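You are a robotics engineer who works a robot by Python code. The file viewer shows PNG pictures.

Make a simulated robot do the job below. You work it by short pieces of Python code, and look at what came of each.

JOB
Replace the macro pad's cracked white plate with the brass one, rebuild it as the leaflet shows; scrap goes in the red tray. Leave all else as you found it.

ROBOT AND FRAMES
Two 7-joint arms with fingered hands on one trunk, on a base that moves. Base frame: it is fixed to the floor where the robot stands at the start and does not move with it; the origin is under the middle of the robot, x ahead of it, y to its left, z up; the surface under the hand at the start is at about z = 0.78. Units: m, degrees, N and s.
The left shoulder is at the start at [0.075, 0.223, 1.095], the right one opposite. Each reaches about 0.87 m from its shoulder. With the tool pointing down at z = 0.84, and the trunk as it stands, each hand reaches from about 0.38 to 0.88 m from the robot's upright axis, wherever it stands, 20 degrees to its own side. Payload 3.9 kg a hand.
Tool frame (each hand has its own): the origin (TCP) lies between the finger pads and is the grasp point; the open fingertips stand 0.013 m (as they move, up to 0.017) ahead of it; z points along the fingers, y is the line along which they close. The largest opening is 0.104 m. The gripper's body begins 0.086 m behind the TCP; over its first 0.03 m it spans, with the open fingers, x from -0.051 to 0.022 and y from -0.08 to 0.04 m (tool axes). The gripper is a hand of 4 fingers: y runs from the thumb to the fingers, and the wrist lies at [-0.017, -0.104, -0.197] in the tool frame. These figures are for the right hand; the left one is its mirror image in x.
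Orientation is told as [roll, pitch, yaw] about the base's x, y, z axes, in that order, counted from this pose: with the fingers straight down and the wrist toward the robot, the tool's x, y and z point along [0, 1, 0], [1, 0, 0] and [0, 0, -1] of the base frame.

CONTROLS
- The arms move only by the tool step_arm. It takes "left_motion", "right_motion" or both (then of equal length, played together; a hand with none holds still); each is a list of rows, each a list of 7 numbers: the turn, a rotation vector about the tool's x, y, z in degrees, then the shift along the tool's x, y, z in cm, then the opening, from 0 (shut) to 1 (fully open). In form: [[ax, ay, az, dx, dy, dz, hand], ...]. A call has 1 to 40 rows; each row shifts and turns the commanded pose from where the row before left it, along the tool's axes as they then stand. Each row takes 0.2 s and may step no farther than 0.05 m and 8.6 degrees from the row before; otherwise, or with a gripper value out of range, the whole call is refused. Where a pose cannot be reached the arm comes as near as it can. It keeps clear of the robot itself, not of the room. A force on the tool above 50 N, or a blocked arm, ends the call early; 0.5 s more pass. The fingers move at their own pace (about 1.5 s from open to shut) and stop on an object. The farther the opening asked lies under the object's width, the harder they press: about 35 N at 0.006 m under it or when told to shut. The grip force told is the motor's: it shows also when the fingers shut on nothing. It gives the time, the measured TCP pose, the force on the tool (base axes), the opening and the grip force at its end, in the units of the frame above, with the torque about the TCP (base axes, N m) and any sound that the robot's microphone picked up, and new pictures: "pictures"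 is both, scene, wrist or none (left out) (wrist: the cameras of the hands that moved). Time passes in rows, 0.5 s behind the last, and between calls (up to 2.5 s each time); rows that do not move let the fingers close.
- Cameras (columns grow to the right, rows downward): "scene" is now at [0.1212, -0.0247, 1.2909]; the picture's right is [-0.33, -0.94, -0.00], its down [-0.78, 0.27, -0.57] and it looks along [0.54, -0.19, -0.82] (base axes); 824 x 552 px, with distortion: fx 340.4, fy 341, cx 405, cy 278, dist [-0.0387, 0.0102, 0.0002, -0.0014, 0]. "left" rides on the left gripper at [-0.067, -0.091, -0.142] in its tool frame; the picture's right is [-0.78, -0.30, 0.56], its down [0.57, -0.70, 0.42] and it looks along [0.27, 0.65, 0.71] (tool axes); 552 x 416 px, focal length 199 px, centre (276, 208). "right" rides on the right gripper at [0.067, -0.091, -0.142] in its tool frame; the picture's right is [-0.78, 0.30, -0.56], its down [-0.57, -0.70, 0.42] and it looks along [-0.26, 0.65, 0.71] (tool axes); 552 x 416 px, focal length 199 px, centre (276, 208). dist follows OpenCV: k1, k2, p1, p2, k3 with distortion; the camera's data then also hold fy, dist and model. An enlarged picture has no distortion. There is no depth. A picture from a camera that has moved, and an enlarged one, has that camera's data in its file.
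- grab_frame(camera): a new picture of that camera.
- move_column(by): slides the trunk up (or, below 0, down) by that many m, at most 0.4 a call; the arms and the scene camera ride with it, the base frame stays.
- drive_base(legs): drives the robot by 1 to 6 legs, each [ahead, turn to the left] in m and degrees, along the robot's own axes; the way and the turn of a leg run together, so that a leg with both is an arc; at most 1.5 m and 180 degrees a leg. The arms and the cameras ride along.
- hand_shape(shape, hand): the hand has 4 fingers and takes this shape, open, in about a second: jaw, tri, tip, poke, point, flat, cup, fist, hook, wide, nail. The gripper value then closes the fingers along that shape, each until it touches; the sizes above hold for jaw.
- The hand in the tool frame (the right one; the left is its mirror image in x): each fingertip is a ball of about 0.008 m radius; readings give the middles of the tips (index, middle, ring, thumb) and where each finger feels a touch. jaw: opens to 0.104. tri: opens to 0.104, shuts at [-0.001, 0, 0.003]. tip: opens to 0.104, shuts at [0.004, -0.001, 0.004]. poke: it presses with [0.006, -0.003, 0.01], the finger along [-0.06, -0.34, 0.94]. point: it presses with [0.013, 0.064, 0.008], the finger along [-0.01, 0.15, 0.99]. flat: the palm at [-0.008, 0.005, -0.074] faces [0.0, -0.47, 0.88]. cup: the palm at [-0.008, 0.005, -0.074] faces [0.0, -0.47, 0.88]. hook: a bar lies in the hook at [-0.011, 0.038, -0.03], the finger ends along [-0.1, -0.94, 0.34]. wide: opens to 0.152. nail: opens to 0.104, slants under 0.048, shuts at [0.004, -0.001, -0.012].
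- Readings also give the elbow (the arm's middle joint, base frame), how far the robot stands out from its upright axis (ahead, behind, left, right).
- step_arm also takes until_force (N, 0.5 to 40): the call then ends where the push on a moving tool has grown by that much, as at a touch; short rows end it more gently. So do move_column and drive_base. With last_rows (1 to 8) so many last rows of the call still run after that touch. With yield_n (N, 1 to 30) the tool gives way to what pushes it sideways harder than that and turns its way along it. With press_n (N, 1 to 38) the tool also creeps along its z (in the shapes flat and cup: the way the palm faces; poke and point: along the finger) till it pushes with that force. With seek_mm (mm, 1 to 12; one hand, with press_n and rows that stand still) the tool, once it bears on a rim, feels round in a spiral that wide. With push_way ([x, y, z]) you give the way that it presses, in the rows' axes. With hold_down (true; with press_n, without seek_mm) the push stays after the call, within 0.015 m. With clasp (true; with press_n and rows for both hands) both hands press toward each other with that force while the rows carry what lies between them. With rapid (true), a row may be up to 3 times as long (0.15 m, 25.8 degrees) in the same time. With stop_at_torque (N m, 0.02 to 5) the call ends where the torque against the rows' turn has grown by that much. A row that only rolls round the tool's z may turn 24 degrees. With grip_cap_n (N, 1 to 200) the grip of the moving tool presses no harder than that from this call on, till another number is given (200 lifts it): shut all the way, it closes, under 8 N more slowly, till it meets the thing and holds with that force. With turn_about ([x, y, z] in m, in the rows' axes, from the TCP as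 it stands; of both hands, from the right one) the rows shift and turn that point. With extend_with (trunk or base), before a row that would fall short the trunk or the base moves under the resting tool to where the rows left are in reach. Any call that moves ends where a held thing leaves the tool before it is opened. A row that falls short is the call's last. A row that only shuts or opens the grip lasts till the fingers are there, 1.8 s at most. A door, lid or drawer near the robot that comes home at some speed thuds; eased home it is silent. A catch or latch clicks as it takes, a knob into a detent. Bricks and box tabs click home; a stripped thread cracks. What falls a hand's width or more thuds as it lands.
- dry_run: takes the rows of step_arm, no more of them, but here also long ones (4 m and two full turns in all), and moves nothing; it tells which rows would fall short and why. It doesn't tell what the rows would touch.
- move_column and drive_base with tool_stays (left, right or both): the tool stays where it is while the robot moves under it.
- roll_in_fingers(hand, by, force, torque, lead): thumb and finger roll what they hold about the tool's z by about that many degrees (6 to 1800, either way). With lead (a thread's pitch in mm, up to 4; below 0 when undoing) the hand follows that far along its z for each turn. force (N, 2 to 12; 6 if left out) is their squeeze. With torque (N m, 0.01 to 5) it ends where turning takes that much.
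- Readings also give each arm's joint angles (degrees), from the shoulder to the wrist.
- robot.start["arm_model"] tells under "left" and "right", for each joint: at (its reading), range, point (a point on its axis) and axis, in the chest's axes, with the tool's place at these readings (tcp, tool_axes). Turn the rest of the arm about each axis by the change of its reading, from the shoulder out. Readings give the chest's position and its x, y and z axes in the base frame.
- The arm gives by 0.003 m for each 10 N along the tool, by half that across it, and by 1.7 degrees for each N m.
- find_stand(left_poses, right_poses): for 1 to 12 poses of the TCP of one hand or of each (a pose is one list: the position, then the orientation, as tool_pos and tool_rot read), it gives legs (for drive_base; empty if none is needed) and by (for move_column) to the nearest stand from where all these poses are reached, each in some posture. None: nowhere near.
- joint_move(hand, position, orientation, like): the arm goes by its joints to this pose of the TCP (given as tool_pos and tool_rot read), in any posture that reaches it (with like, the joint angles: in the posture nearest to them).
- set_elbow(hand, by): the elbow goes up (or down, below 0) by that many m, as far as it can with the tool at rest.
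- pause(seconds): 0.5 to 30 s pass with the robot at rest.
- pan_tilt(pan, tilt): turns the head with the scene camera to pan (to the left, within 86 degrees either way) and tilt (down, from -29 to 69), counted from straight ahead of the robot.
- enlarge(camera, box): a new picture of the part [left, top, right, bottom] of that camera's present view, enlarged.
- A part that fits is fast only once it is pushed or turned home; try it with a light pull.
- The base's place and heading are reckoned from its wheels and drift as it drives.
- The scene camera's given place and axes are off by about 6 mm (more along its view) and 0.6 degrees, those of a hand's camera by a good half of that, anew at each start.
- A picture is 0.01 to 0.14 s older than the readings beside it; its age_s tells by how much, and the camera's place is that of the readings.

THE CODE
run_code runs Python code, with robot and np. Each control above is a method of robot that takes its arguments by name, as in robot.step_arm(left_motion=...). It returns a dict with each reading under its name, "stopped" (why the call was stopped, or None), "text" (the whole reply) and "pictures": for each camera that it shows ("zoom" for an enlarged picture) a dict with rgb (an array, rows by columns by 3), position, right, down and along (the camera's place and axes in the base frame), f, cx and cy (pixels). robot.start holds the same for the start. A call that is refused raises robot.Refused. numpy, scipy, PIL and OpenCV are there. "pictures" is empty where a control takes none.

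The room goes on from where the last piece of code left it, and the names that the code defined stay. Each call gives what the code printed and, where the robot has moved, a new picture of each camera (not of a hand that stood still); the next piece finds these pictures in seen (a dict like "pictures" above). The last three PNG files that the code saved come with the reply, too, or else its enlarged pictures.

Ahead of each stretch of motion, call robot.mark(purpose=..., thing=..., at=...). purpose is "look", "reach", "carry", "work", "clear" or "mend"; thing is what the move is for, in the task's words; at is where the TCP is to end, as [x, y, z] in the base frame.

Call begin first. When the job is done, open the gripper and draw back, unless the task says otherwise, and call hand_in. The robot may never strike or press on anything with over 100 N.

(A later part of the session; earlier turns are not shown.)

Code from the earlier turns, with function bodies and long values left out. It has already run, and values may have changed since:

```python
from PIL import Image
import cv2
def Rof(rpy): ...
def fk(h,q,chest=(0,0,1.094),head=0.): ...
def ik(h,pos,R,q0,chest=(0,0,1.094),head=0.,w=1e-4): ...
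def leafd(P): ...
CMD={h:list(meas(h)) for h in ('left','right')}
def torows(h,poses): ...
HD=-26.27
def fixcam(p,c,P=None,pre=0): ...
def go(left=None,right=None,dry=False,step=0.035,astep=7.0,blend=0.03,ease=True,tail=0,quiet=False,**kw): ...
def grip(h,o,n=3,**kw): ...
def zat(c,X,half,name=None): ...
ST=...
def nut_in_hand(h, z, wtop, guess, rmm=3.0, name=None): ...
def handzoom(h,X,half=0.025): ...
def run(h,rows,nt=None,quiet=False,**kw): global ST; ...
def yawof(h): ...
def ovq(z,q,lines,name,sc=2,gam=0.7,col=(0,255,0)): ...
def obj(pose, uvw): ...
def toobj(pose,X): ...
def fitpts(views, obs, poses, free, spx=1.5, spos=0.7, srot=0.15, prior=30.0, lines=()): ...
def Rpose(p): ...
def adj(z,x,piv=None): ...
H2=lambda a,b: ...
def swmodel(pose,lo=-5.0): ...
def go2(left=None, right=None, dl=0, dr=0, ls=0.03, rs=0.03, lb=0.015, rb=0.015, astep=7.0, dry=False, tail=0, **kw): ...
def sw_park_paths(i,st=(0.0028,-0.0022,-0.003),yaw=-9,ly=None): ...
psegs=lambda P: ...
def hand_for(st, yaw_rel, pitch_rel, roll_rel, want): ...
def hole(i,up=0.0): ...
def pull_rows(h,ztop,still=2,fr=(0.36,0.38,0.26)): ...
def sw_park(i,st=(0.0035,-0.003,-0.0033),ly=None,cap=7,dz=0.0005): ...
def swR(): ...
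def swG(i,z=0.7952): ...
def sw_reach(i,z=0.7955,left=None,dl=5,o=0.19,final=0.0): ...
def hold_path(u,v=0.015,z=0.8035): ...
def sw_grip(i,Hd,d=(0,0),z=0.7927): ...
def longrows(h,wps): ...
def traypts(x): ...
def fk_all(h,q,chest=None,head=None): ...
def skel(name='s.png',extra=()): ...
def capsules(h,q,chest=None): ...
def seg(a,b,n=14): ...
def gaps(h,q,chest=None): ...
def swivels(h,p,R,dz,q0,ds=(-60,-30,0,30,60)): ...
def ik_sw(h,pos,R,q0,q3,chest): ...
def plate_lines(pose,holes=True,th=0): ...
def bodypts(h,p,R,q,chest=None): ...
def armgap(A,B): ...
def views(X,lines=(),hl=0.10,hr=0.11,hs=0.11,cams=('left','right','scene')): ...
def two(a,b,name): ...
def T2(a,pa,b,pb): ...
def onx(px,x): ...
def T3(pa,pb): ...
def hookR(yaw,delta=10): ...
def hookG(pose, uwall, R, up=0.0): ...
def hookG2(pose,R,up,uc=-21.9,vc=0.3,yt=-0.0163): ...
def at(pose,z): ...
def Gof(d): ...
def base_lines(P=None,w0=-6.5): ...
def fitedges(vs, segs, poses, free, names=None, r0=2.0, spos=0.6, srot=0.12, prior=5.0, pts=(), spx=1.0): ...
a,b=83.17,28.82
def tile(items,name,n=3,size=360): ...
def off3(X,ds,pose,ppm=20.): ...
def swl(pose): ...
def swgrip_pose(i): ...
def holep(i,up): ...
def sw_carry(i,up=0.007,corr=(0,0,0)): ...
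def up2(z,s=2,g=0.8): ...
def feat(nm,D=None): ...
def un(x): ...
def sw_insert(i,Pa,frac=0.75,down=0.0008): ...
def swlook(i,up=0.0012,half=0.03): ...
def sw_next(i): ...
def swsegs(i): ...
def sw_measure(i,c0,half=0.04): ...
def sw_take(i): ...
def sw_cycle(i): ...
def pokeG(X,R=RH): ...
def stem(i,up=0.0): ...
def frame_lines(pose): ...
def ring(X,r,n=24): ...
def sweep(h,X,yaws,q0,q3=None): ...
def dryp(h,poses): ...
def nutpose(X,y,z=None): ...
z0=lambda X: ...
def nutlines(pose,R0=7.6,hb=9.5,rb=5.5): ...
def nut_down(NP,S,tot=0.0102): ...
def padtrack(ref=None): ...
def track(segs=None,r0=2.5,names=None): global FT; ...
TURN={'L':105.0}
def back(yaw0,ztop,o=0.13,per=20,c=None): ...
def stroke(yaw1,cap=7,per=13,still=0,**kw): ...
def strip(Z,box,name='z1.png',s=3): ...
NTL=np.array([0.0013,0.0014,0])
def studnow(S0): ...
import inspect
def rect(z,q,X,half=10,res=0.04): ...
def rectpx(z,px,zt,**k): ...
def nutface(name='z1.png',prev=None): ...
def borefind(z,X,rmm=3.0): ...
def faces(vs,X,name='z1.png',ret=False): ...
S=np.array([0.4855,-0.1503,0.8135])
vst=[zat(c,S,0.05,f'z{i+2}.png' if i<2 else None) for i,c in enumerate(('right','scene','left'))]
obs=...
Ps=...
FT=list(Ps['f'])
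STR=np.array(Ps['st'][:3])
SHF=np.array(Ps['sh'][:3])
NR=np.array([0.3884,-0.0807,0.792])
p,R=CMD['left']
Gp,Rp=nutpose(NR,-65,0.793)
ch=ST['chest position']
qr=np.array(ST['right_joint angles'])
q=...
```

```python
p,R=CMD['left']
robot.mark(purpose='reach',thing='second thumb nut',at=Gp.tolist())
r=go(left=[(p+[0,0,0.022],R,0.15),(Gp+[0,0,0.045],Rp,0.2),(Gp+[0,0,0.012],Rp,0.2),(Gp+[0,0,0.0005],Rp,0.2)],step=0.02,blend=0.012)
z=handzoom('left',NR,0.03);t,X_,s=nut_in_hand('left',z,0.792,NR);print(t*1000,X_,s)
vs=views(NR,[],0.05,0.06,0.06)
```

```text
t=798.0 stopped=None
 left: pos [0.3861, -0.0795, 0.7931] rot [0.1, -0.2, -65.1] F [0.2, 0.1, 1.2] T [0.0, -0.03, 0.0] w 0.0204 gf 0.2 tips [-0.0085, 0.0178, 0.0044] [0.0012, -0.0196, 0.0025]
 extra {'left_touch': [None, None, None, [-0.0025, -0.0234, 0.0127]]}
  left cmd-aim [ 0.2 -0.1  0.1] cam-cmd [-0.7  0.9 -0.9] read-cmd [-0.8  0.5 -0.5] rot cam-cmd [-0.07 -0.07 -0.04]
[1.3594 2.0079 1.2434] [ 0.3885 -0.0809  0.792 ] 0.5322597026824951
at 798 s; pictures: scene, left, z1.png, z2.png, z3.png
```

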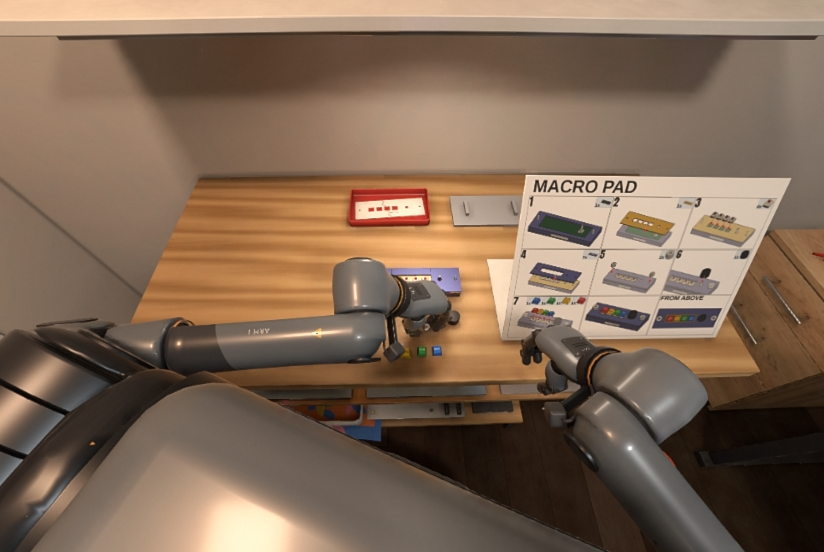

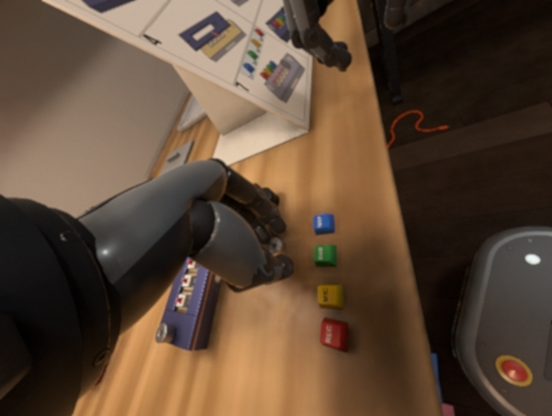

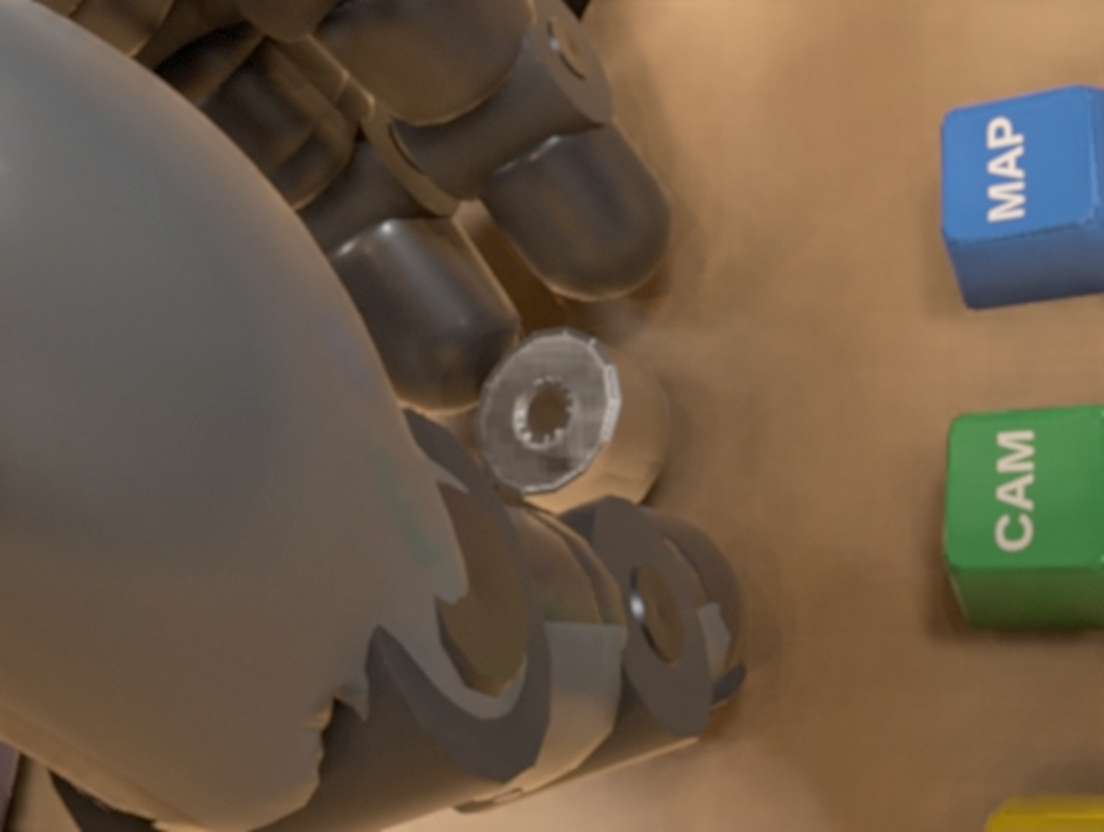

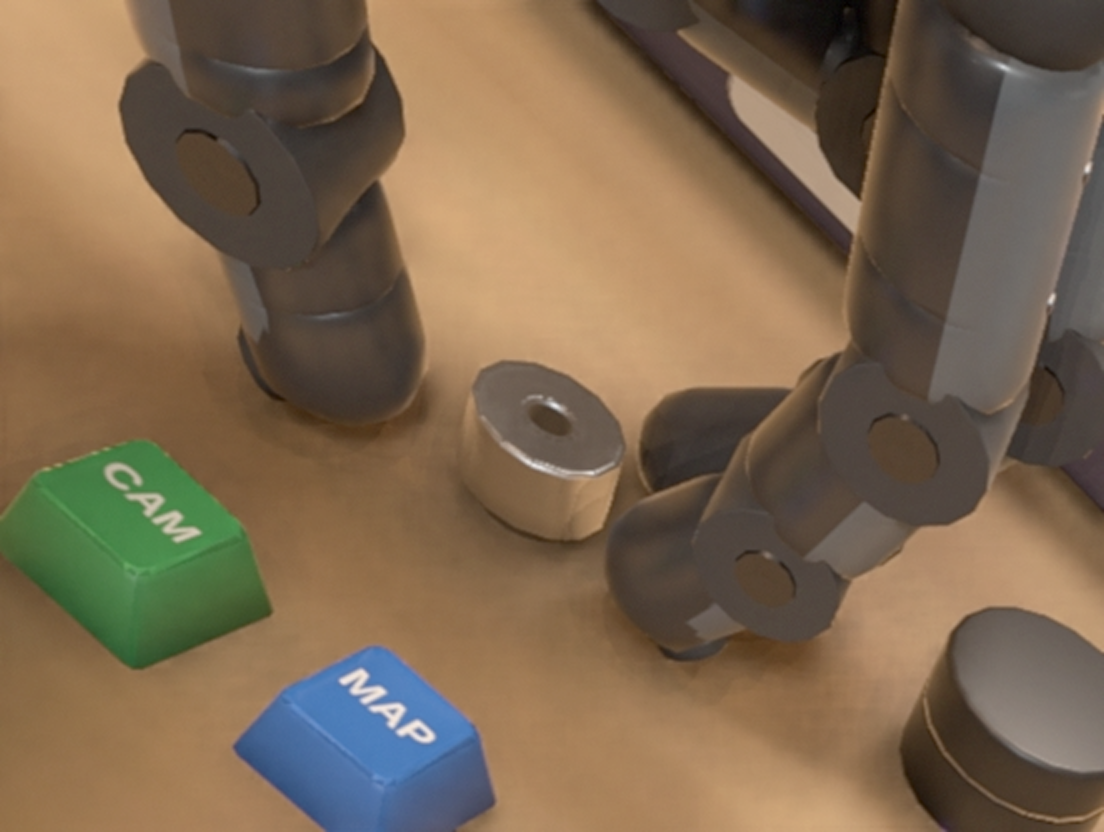

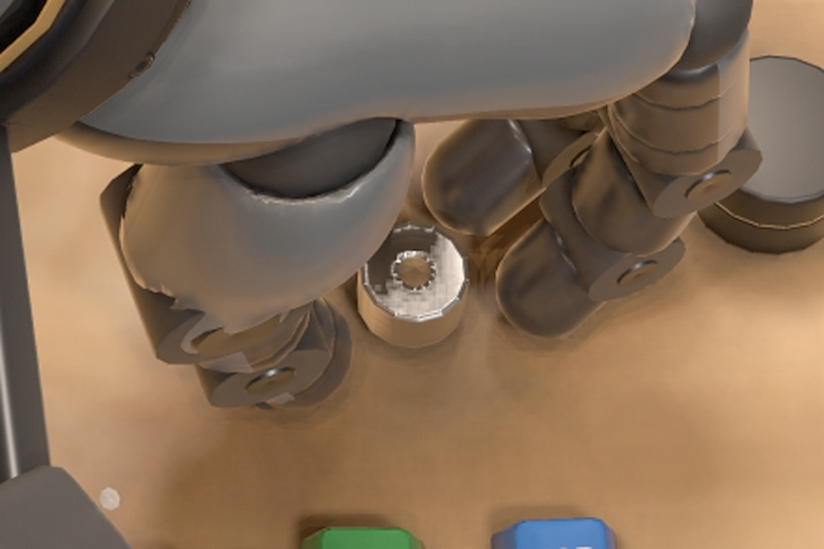

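```python
r=grip('left',0.0,3,grip_cap_n=7)
if 0.005<r['left_gripper_width']<0.009:
    p,R=CMD['left']
    G,R_=nutpose(STR,-55,0.8138+0.0143+0.0013)
    robot.mark(purpose='carry',thing='second thumb nut',at=G.tolist())
    r=go(left=[(p+[0,0,0.012],R,0),(p+[0.01,-0.006,0.047],R,0),(G+[0,0,0.012],R_,0),(G,R_,0)],step=0.016,blend=0.012)
    vs=views(STR+[0,0,0.005],[],0.045,0.045,0.045)
```

```text
t=799.5 stopped=None
 left: pos [0.3862, -0.0795, 0.7929] rot [0.1, -0.1, -65.1] F [-0.4, -0.1, 1.5] T [0.02, 0.01, 0.02] w 0.0068 gf 5.9 tips [-0.0079, 0.011, 0.0052] [-0.0003, -0.0129, 0.0032]
 extra {'left_mean force': [-0.35, 0.14, 1.56], 'left_touch': [[-0.0043, 0.0061, 0.0045], [0.0071, 0.0056, 0.0042], None, [0.0, -0.0078, 0.0039]], 'right_mean force': [-0.1, -0.08, 0.0]}
t=802.6 stopped=None
 left: pos [0.4825, -0.1482, 0.8281] rot [0.0, 0.2, -54.9] F [0.7, 0.3, -0.6] T [-0.02, -0.01, -0.02] w 0.0048 gf 6.5 tips [-0.0079, 0.011, 0.0052] [-0.0003, -0.0129, 0.0032]
 extra {'left_touch': [[-0.0038, 0.0063, 0.0037], [0.0068, 0.0062, 0.0042], None, [0.0005, -0.0058, 0.0021]]}
  left cmd-aim [-0.6  0.4  0.2] cam-cmd [ 0.8 -0.  -2. ] read-cmd [-0.1  0.5 -1.5] rot cam-cmd [0.21 0.06 0.22]
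at 803 s; pictures: scene, left, z1.png, z2.png, z3.png
```

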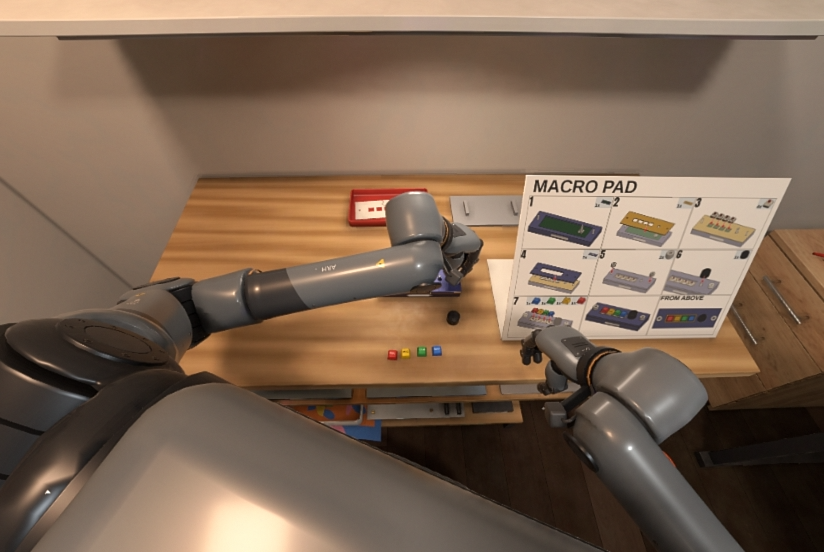

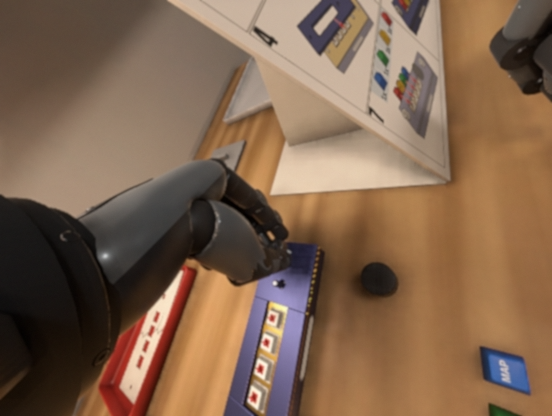

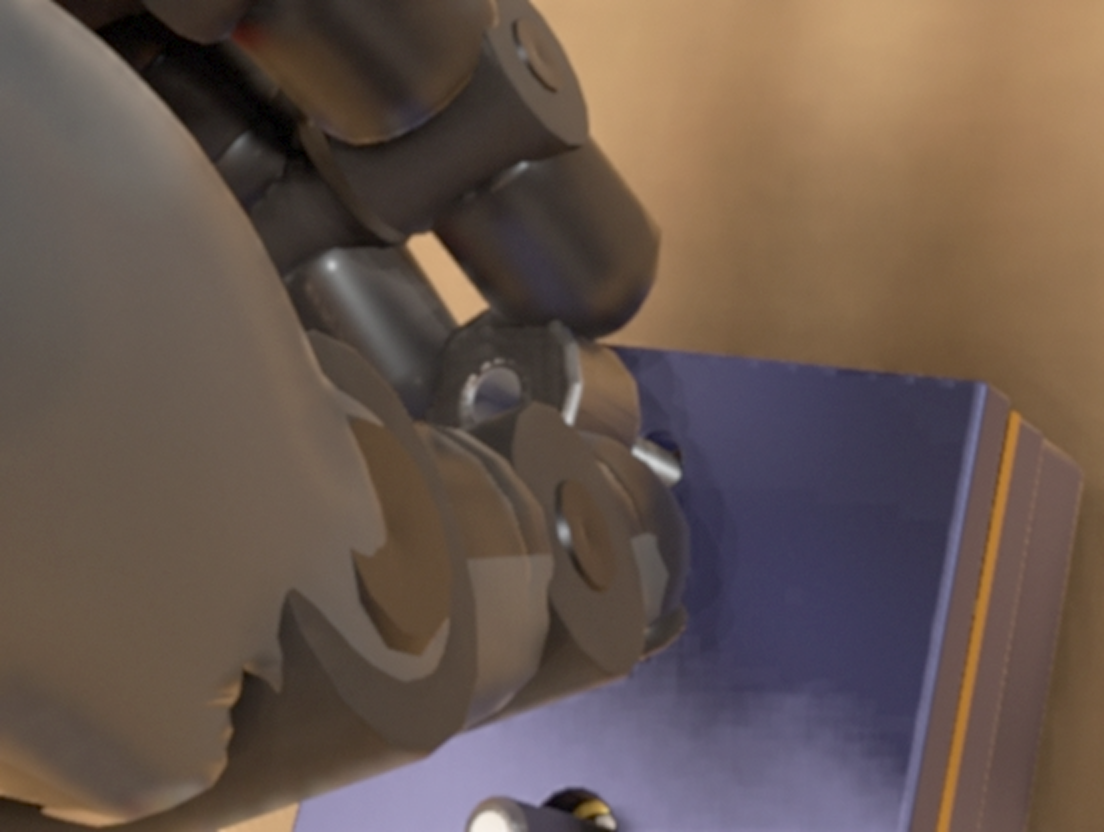

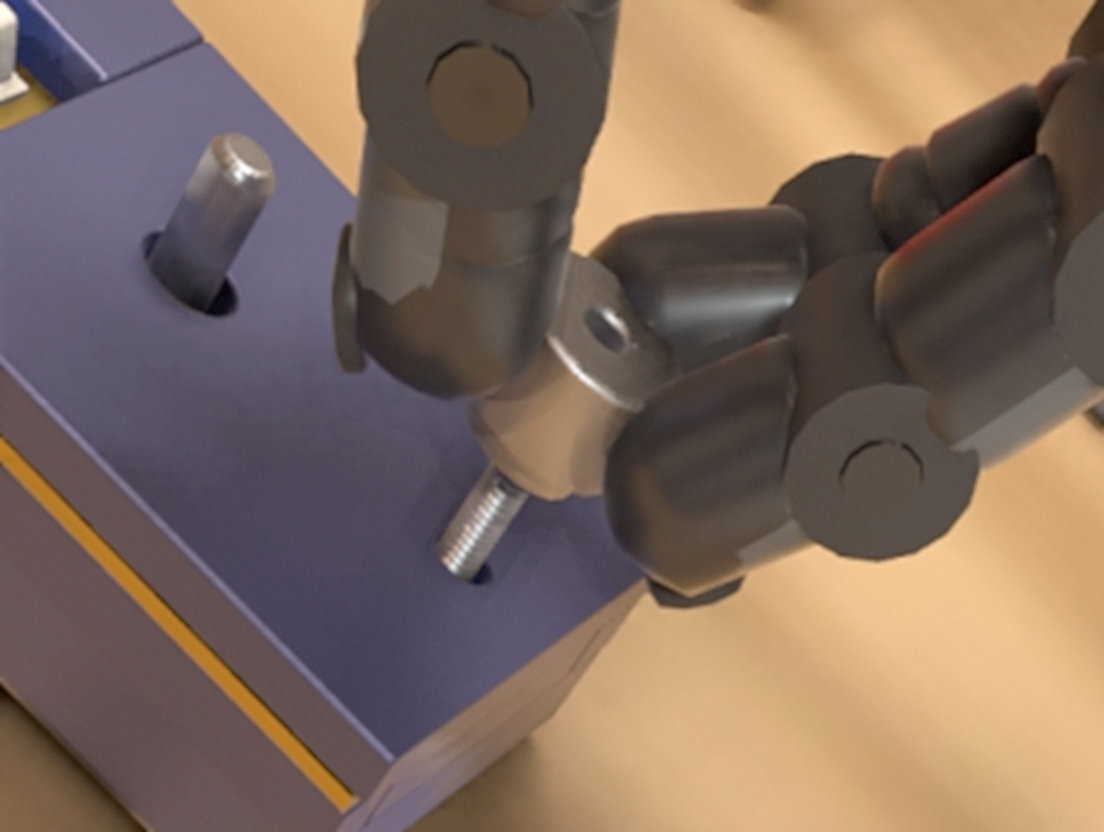

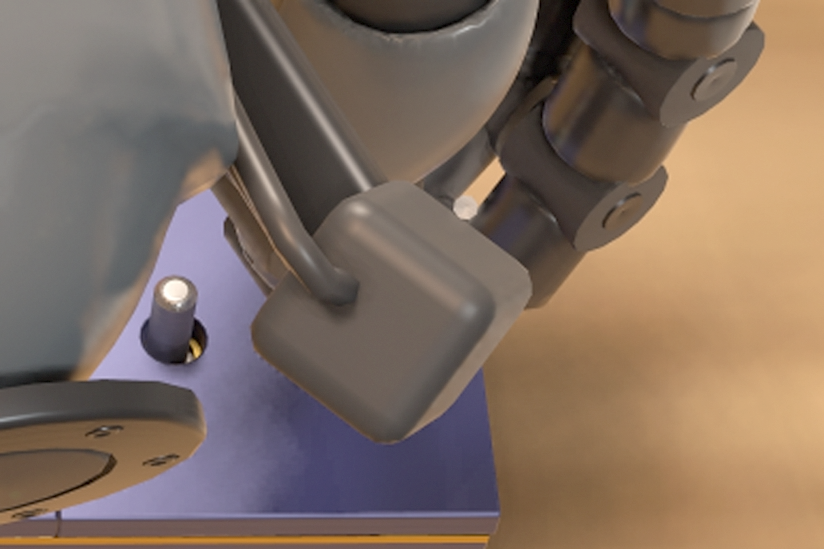

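```python
Xn=STR+[0,0,0.010]
zl=zat('left',Xn,0.028);zr=zat('right',Xn,0.024)
Ps,qs=fitpts(vs[:2],[(0,'n',(0,0,0),H2(494,392)),(1,'n',(0,0,0),H2(607,329)),(0,'f',(a,-b,0),H2(985,384)),(1,'f',(a,-b,0),H2(393,760)),(1,'f',(24.2,b,0),H2(203,40)),(1,'sh',(0,0,0),H2(243,155)),(0,'sh',(0,0,0),H2(490,824))],{'n':list(STR+[0,0,0.0143])+[0,0,0],'f':FT,'sh':list(SHF)+[0,0,0]},{'n':[0,1,2],'f':[],'sh':[]},spos=1.0)
print((np.array(Ps['n'][:3])-STR)*1000)
NP=list(Ps['n'])
def samecam(z,zq,q):
    # carry a fitted camera pose over to another zoom of the same camera
    o=dict(fixcam(z,z['cam']));q0=fixcam(zq,zq['cam'])
    R0=np.c_[q0['right'],q0['down'],q0['along']];R1=np.c_[q['right'],q['down'],q['along']];D=R1@R0.T
    for k in ('right','down','along'): o[k]=D@np.array(o[k])
    o['position']=np.array(q['position']);return o
ql,qr_=samecam(zl,vs[0],qs[0]),samecam(zr,vs[1],qs[1])
stl=[np.array([STR,STR-[0,0,0.0097]])]
ovq(zl,ql,nutlines(NP)+stl,'z1.png',gam=0.55);ovq(zr,qr_,nutlines(NP)+stl,'z2.png',gam=0.55)
print(ST['left_fingertips'])
```

```text
n [ 486.32 -149.4   827.08    0.      0.      0.  ] sd [0.6, 0.22, 0.49]
f [489.34 -77.14 804.2   -3.41   0.     0.  ] sd []
sh [ 486.89 -117.94  815.5     0.      0.      0.  ] sd []
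 rms px 0.91 bad [] lines []
 cams [[0.51, 0.3, 1.01, -0.02, 0.01, 0.04], [-0.06, -0.5, 0.39, 0.06, -0.05, -0.04]]
[ 1.2808  0.0705 13.1571]
[[-0.0079, 0.011, 0.0052], [0.0114, 0.01, 0.0041], [0.0302, -0.0051, -0.0641], [-0.0003, -0.0129, 0.0032]]
at 803 s; pictures: z1.png, z2.png
```

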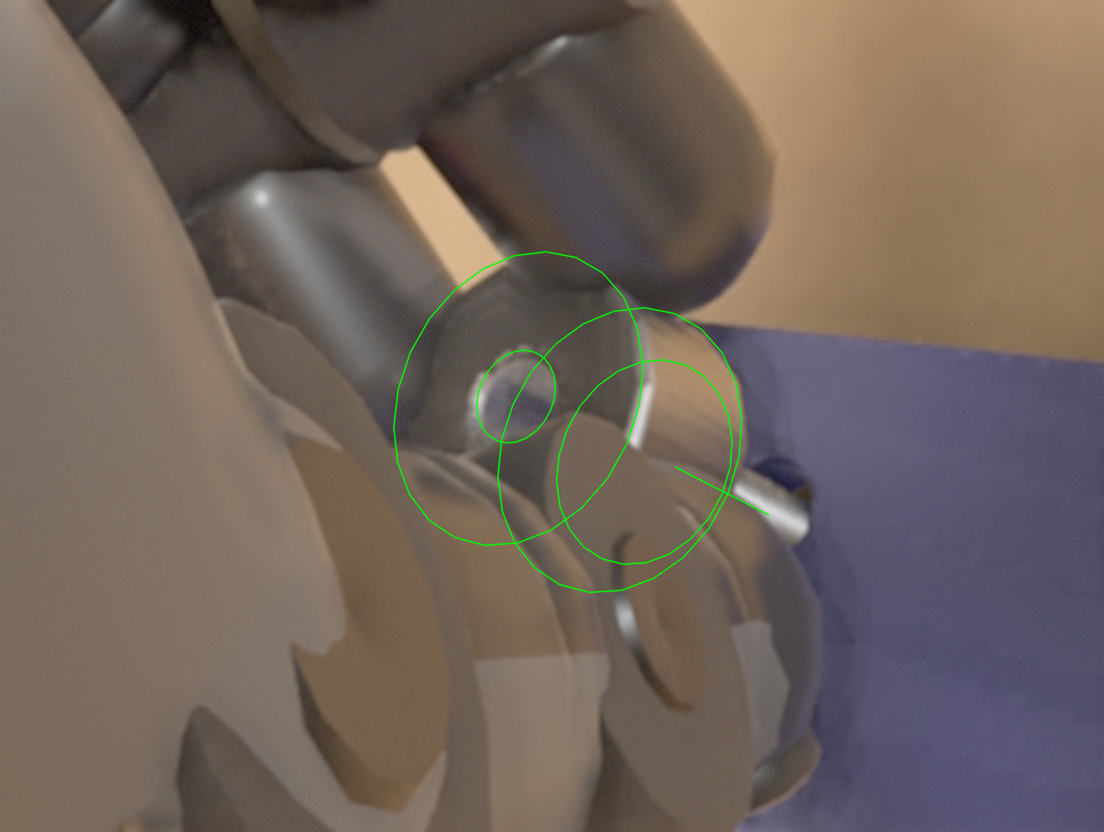

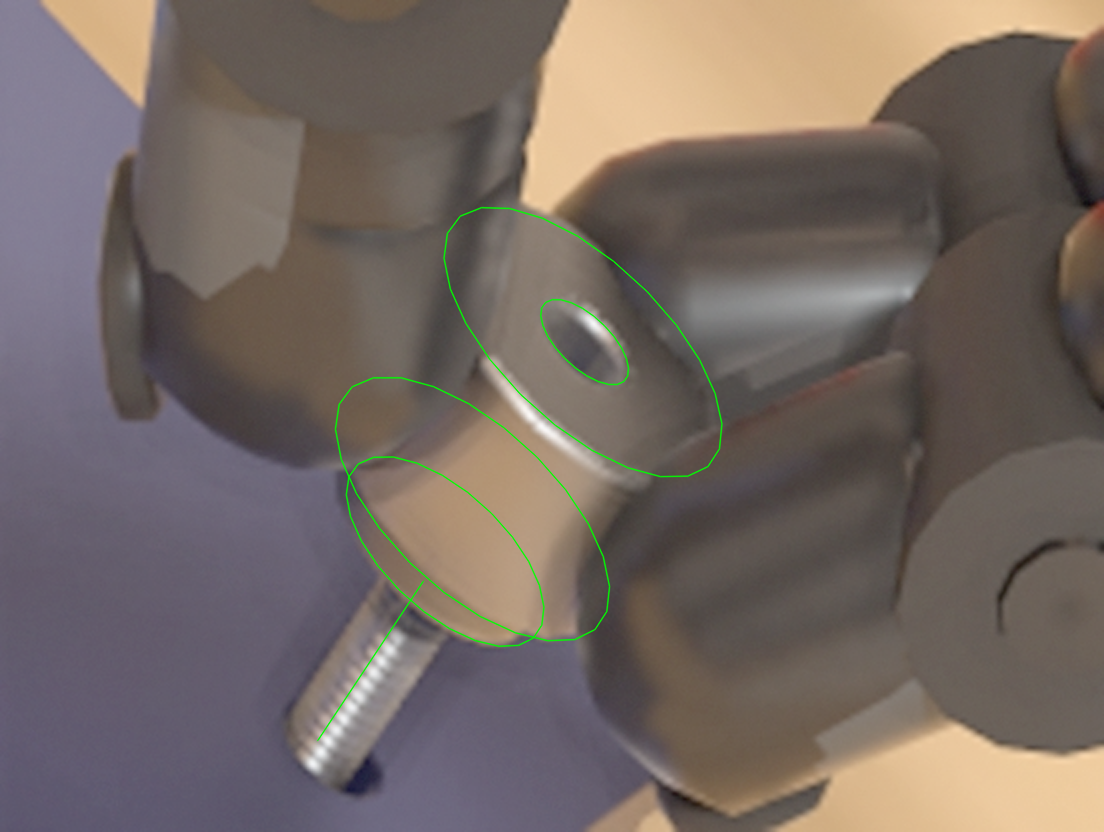

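```python
S=STR+[0,-0.0004,0]
robot.mark(purpose='carry',thing='second thumb nut',at=(CMD['left'][0]+[-0.0013,-0.0005,-0.008]).tolist())
z_before=CMD['left'][0][2];r0=ST['left_tool_pos']
r=nut_down(NP,S,tot=0.0092)
print(np.array(r['left_tool_pos'])-r0)
vs=views(STR+[0,0,0.001],[],0.04,0.035,0.045,cams=('left','right'))
```

```text
t=804.9 stopped=stopped in row 9 (left hand): the force on the tool changed by as much as was asked; the commanded pose now lies on the row's line, as far along as the tool got
 left: pos [0.4809, -0.149, 0.8203] rot [0.0, 0.2, -54.9] F [0.2, 0.5, -1.1] T [-0.01, -0.02, -0.01] w 0.0047 gf 7.6 tips [-0.0074, 0.0085, 0.0028] [-0.0008, -0.0111, 0.003]
 extra {'left_touch': [[-0.005, 0.0059, 0.003], [0.0076, 0.0046, 0.0037], None, [0.0008, -0.0062, 0.0031]], 'stopped in row 9 (left hand)': "the force on the tool changed by as much as was asked; the commanded pose now lies on the row's line, as far along as the tool got"}
went down 7.98 top w about 15.2
[-0.0016 -0.0008 -0.0078]
at 805 s; pictures: scene, left, z1.png, z2.png
```

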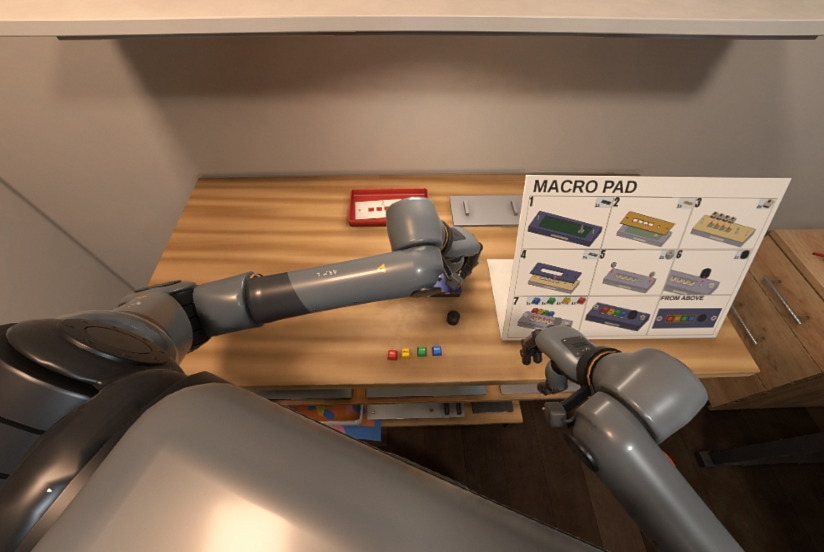

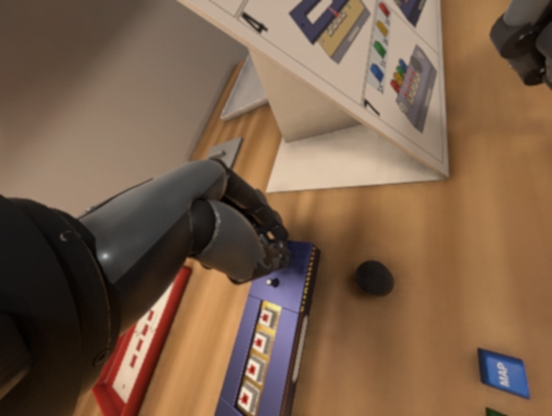

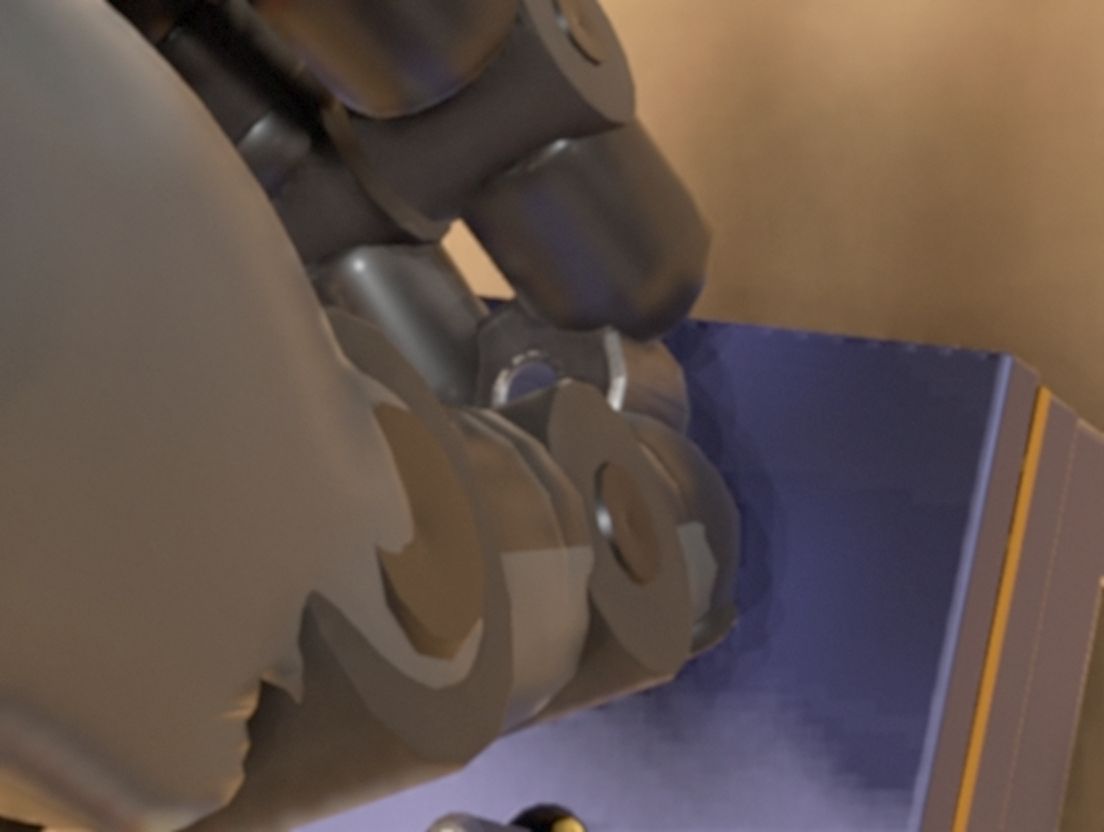

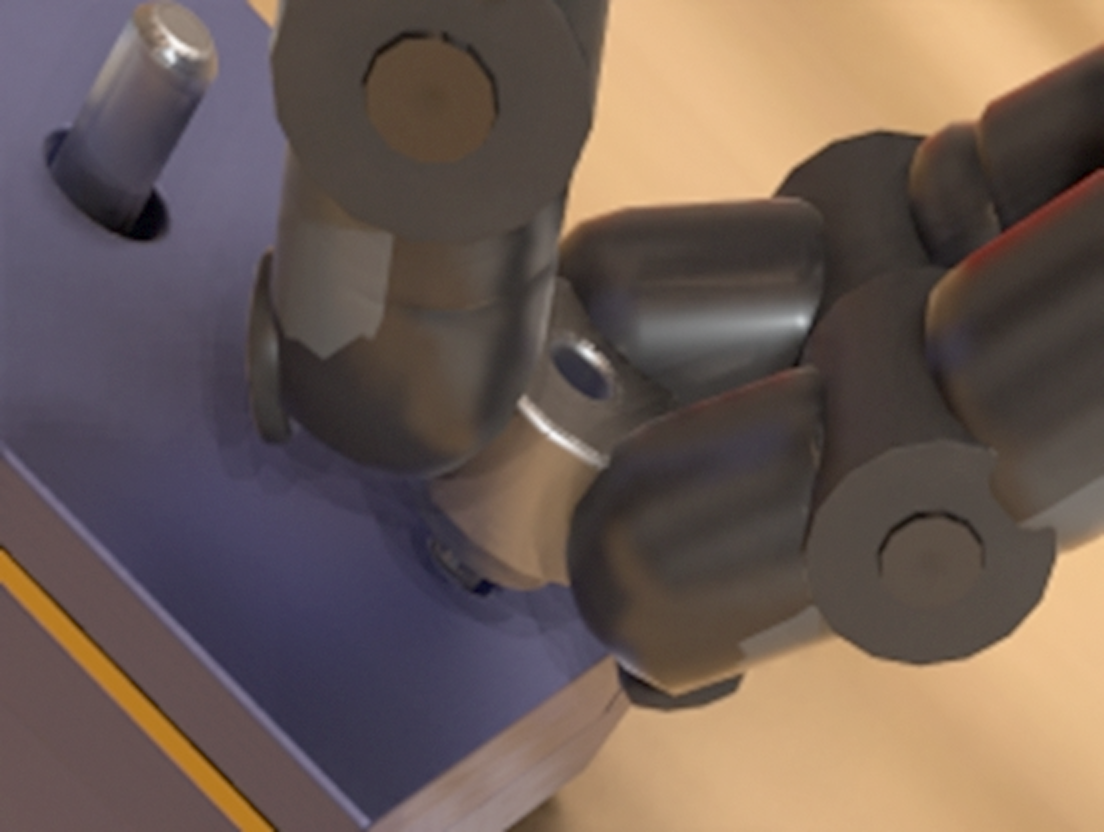

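```python
print(CMD['left'][0],CMD['left'][0]+CMD['left'][1]@NTL,S)
robot.mark(purpose='work',thing='second thumb nut',at=CMD['left'][0].tolist())
TURN['R']=0
r,d=stroke(-155,cap=6,per=11,yield_n=1.5,press_n=1.5);TURN['R']+=d
print(CMD['left'][0],r['left_tool_pos'],r['left_fingertips'])
vs=views(STR,[],0.05,0.05,0.06)
```

```text
[ 0.4815 -0.1494  0.8216] [ 0.4834 -0.1498  0.8216] [ 0.485  -0.1499  0.8139]
t=807.7 stop=None F=[0.2, -0.1, 1.5] T=[-0.01, 0.0, 0.03] w=0.0048 gf=6.0 yaw=-155.2 
   centre moved [-0.4  0.6 -2.5] turned 100.0 [[-0.0055, 0.0045, 0.0049], [0.0078, 0.0047, 0.0032], None, [0.0013, -0.0063, 0.0026]]
[ 0.4837 -0.1474  0.8192] [0.4829, -0.1468, 0.8195] [[-0.0075, 0.0084, 0.0042], [0.0109, 0.008, 0.0039], [0.03, -0.0042, -0.0644], [-0.0002, -0.0121, 0.0027]]
at 808 s; pictures: scene, left, z1.png, z2.png, z3.png
```

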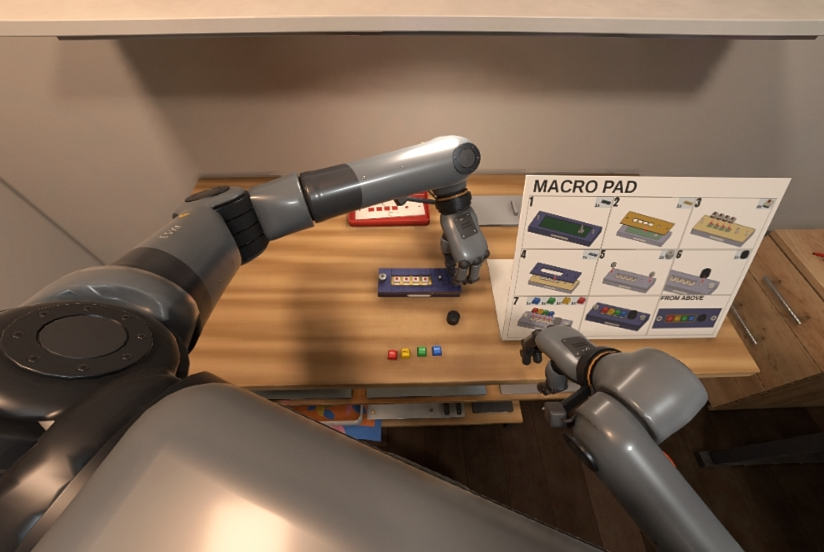

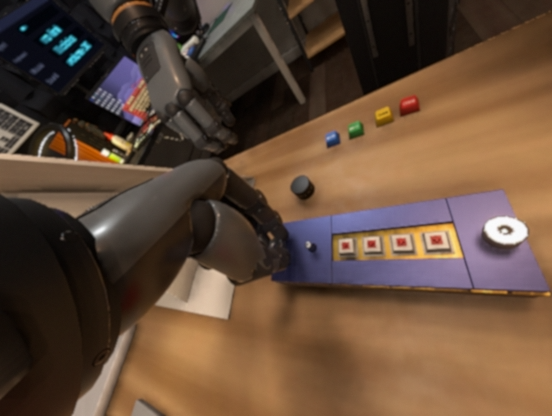

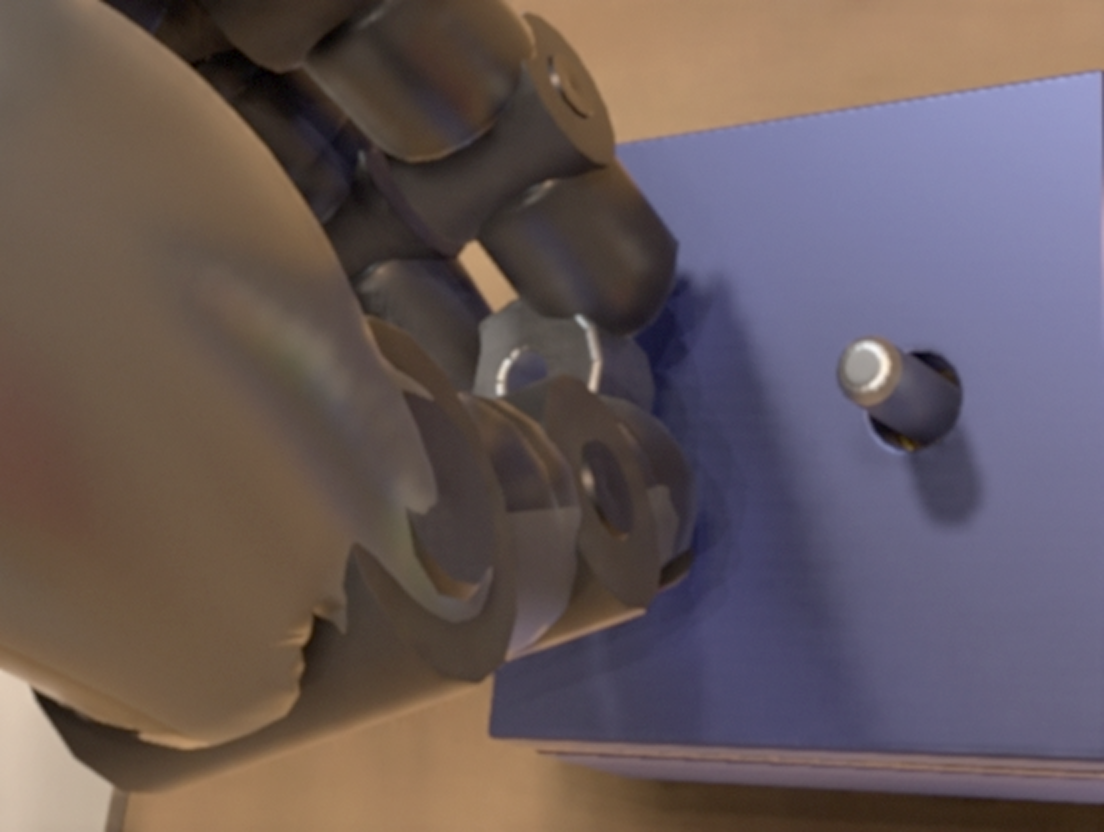

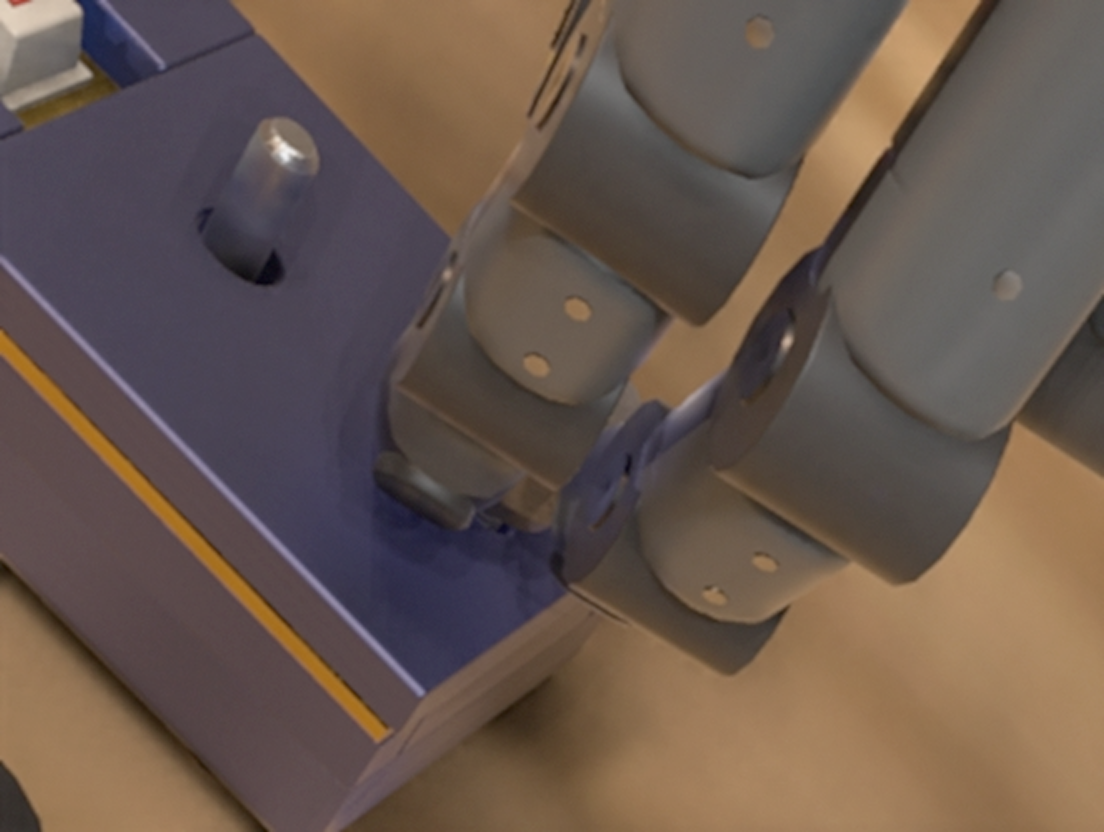

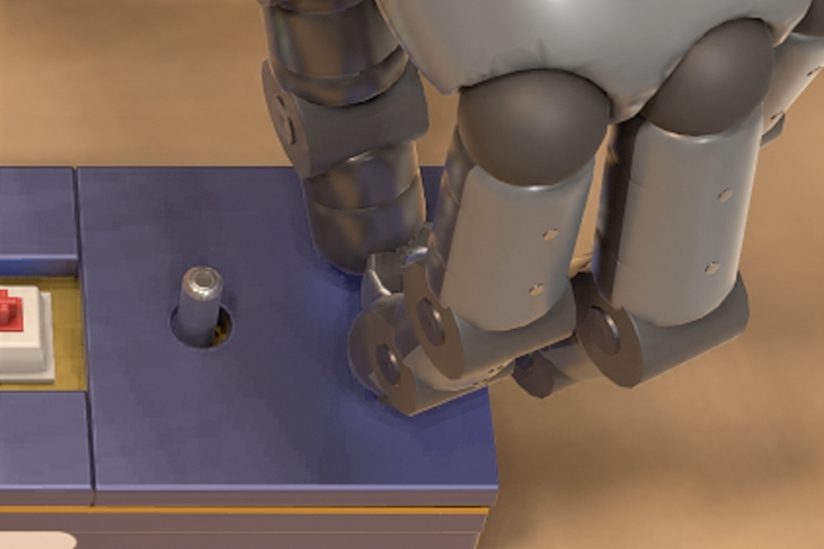

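```python
XT=obj(FT,np.array([33,0,0])/1000)[0]
def trk_img(z):
    im=rect(z,fixcam(z,'right'),XT,half=36,res=0.1).astype(np.float32)
    g=np.log(cv2.GaussianBlur(im.mean(2),(0,0),1.2)+10);return g-cv2.GaussianBlur(g,(0,0),10),im
def trk(name=None):
    z=zat('right',XT,0.05);g,im=trk_img(z)
    # template: seam, window end, shaft and the frame's two long edges, left of u = 48
    T=TG[60:660,170:500];m=cv2.matchTemplate(g[0:720,100:570],T,cv2.TM_CCOEFF_NORMED);_,s,_,l=cv2.minMaxLoc(m)
    du,dv=(l[0]-70)*0.1,-(l[1]-60)*0.1
    if name: Image.fromarray(np.hstack([TI,im]).astype(np.uint8)).save(name)
    return np.array([dv,-du,0])/1000,round(s,2)
TG,TI=trk_img(vs[1] if False else zat('right',XT,0.05))
def backproj(z,px,zt):
    q=fixcam(z,z['cam']);d=q['along']+q['right']*(px[0]-q['cx'])/q['f']+q['down']*(px[1]-q['cy'])/q['f'];return q['position']+d*(zt-q['position'][2])/d[2]
print(backproj(vst[0],(146,58),0.8155),backproj(vs[1],H2(289,143),0.8155))
print(backproj(vst[0],(213,338),0.8042),backproj(vs[1],H2(424,693),0.8042))
print(trk('z1.png'))
```

```text
[ 0.486  -0.1176  0.8155] [ 0.4843 -0.1181  0.8155]
[ 0.455  -0.1578  0.8042] [ 0.4548 -0.1576  0.8042]
(array([ 0., -0.,  0.]), 1.0)
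at 808 s; pictures: z1.png
```

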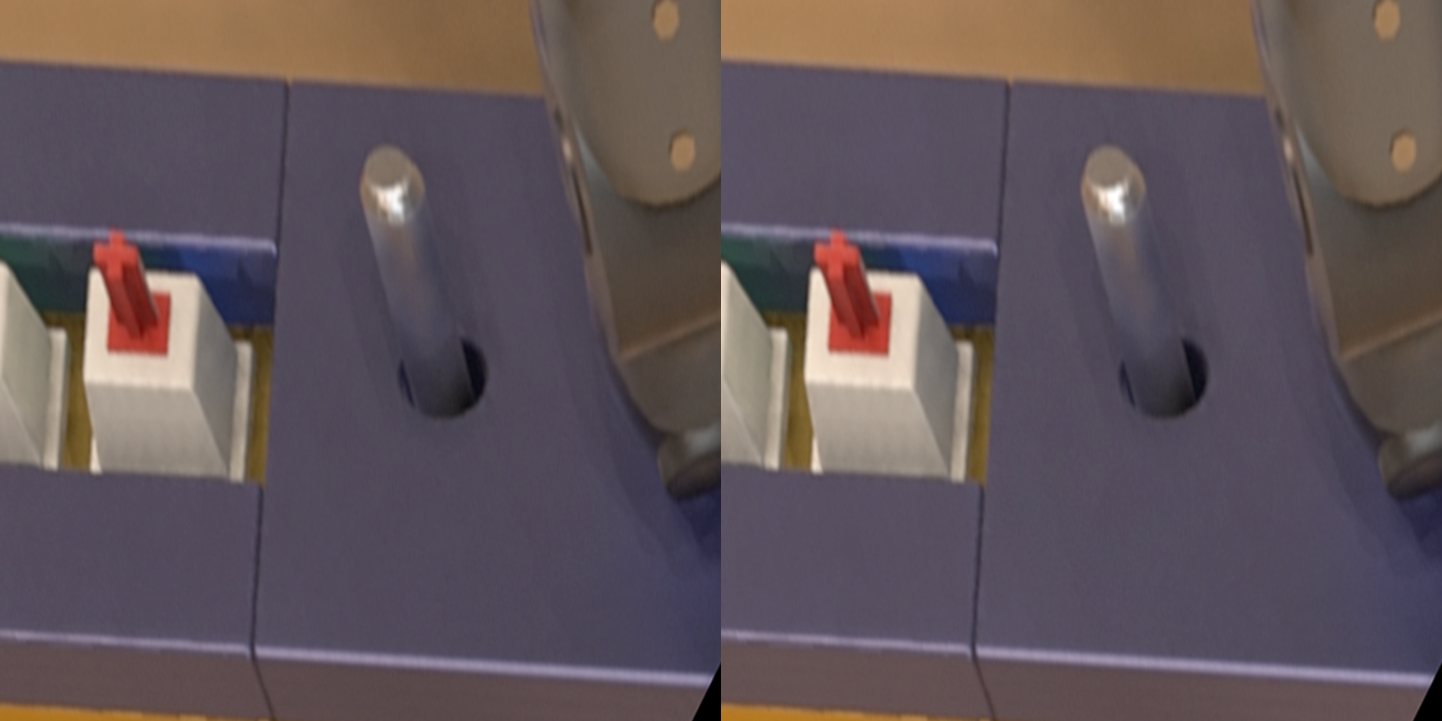

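```python
CR0=np.array([0.4837,-0.1497,0]);NTB=np.array([0.0013,0.0010,0])
def back2(yaw0,wtop,c,o=0.145,per=20,lift=0.004):
    p,R=CMD['left'];y1=yawof('left');R1=Rof([0,0,y1]);c1=p+R@NTL;z1=p[2];zE=0.8042+wtop/1000+0.0013
    n=int(np.ceil(abs(yaw0-y1)/per+1));v=np.ones(n);v[0]=0.5;v[-1]=0.5;f=np.cumsum(v)/v.sum()
    P=[(p,R1,o)]
    for t in f:
        Q=Rof([0,0,y1+(yaw0-y1)*t]);k=min(1,t*4);cc=(1-k)*(c1-Q@NTL)+k*(np.array(c)-Q@NTB);cc[2]=z1+(zE-z1)*t+lift*np.sin(np.pi*t)
        P.append((cc,Q,o))
    rows=torows('left',P)
    for q_ in rows[1:]: q_[0]=q_[1]=0.0
    return run('left',rows,quiet=True)
def wnow(): return 15.2-0.7*TURN['R']/360*0.97
r=back2(-20,wnow(),CR0);print(r.get('left_touch'),CMD['left'][0]);print(trk())
vs=views(STR+[0,0,0.003],[],0.04,0.04,0.045,cams=('left','right'))
```

```text
t=810.0 stop=None F=[-0.2, -0.7, 0.3] T=[-0.02, 0.0, -0.04] w=0.0142 gf=0.2 yaw=-19.8 
None [ 0.4829 -0.15    0.8204]
(array([0.0001, 0.0002, 0.    ]), 0.9)
at 810 s; pictures: scene, left, z1.png, z2.png
```

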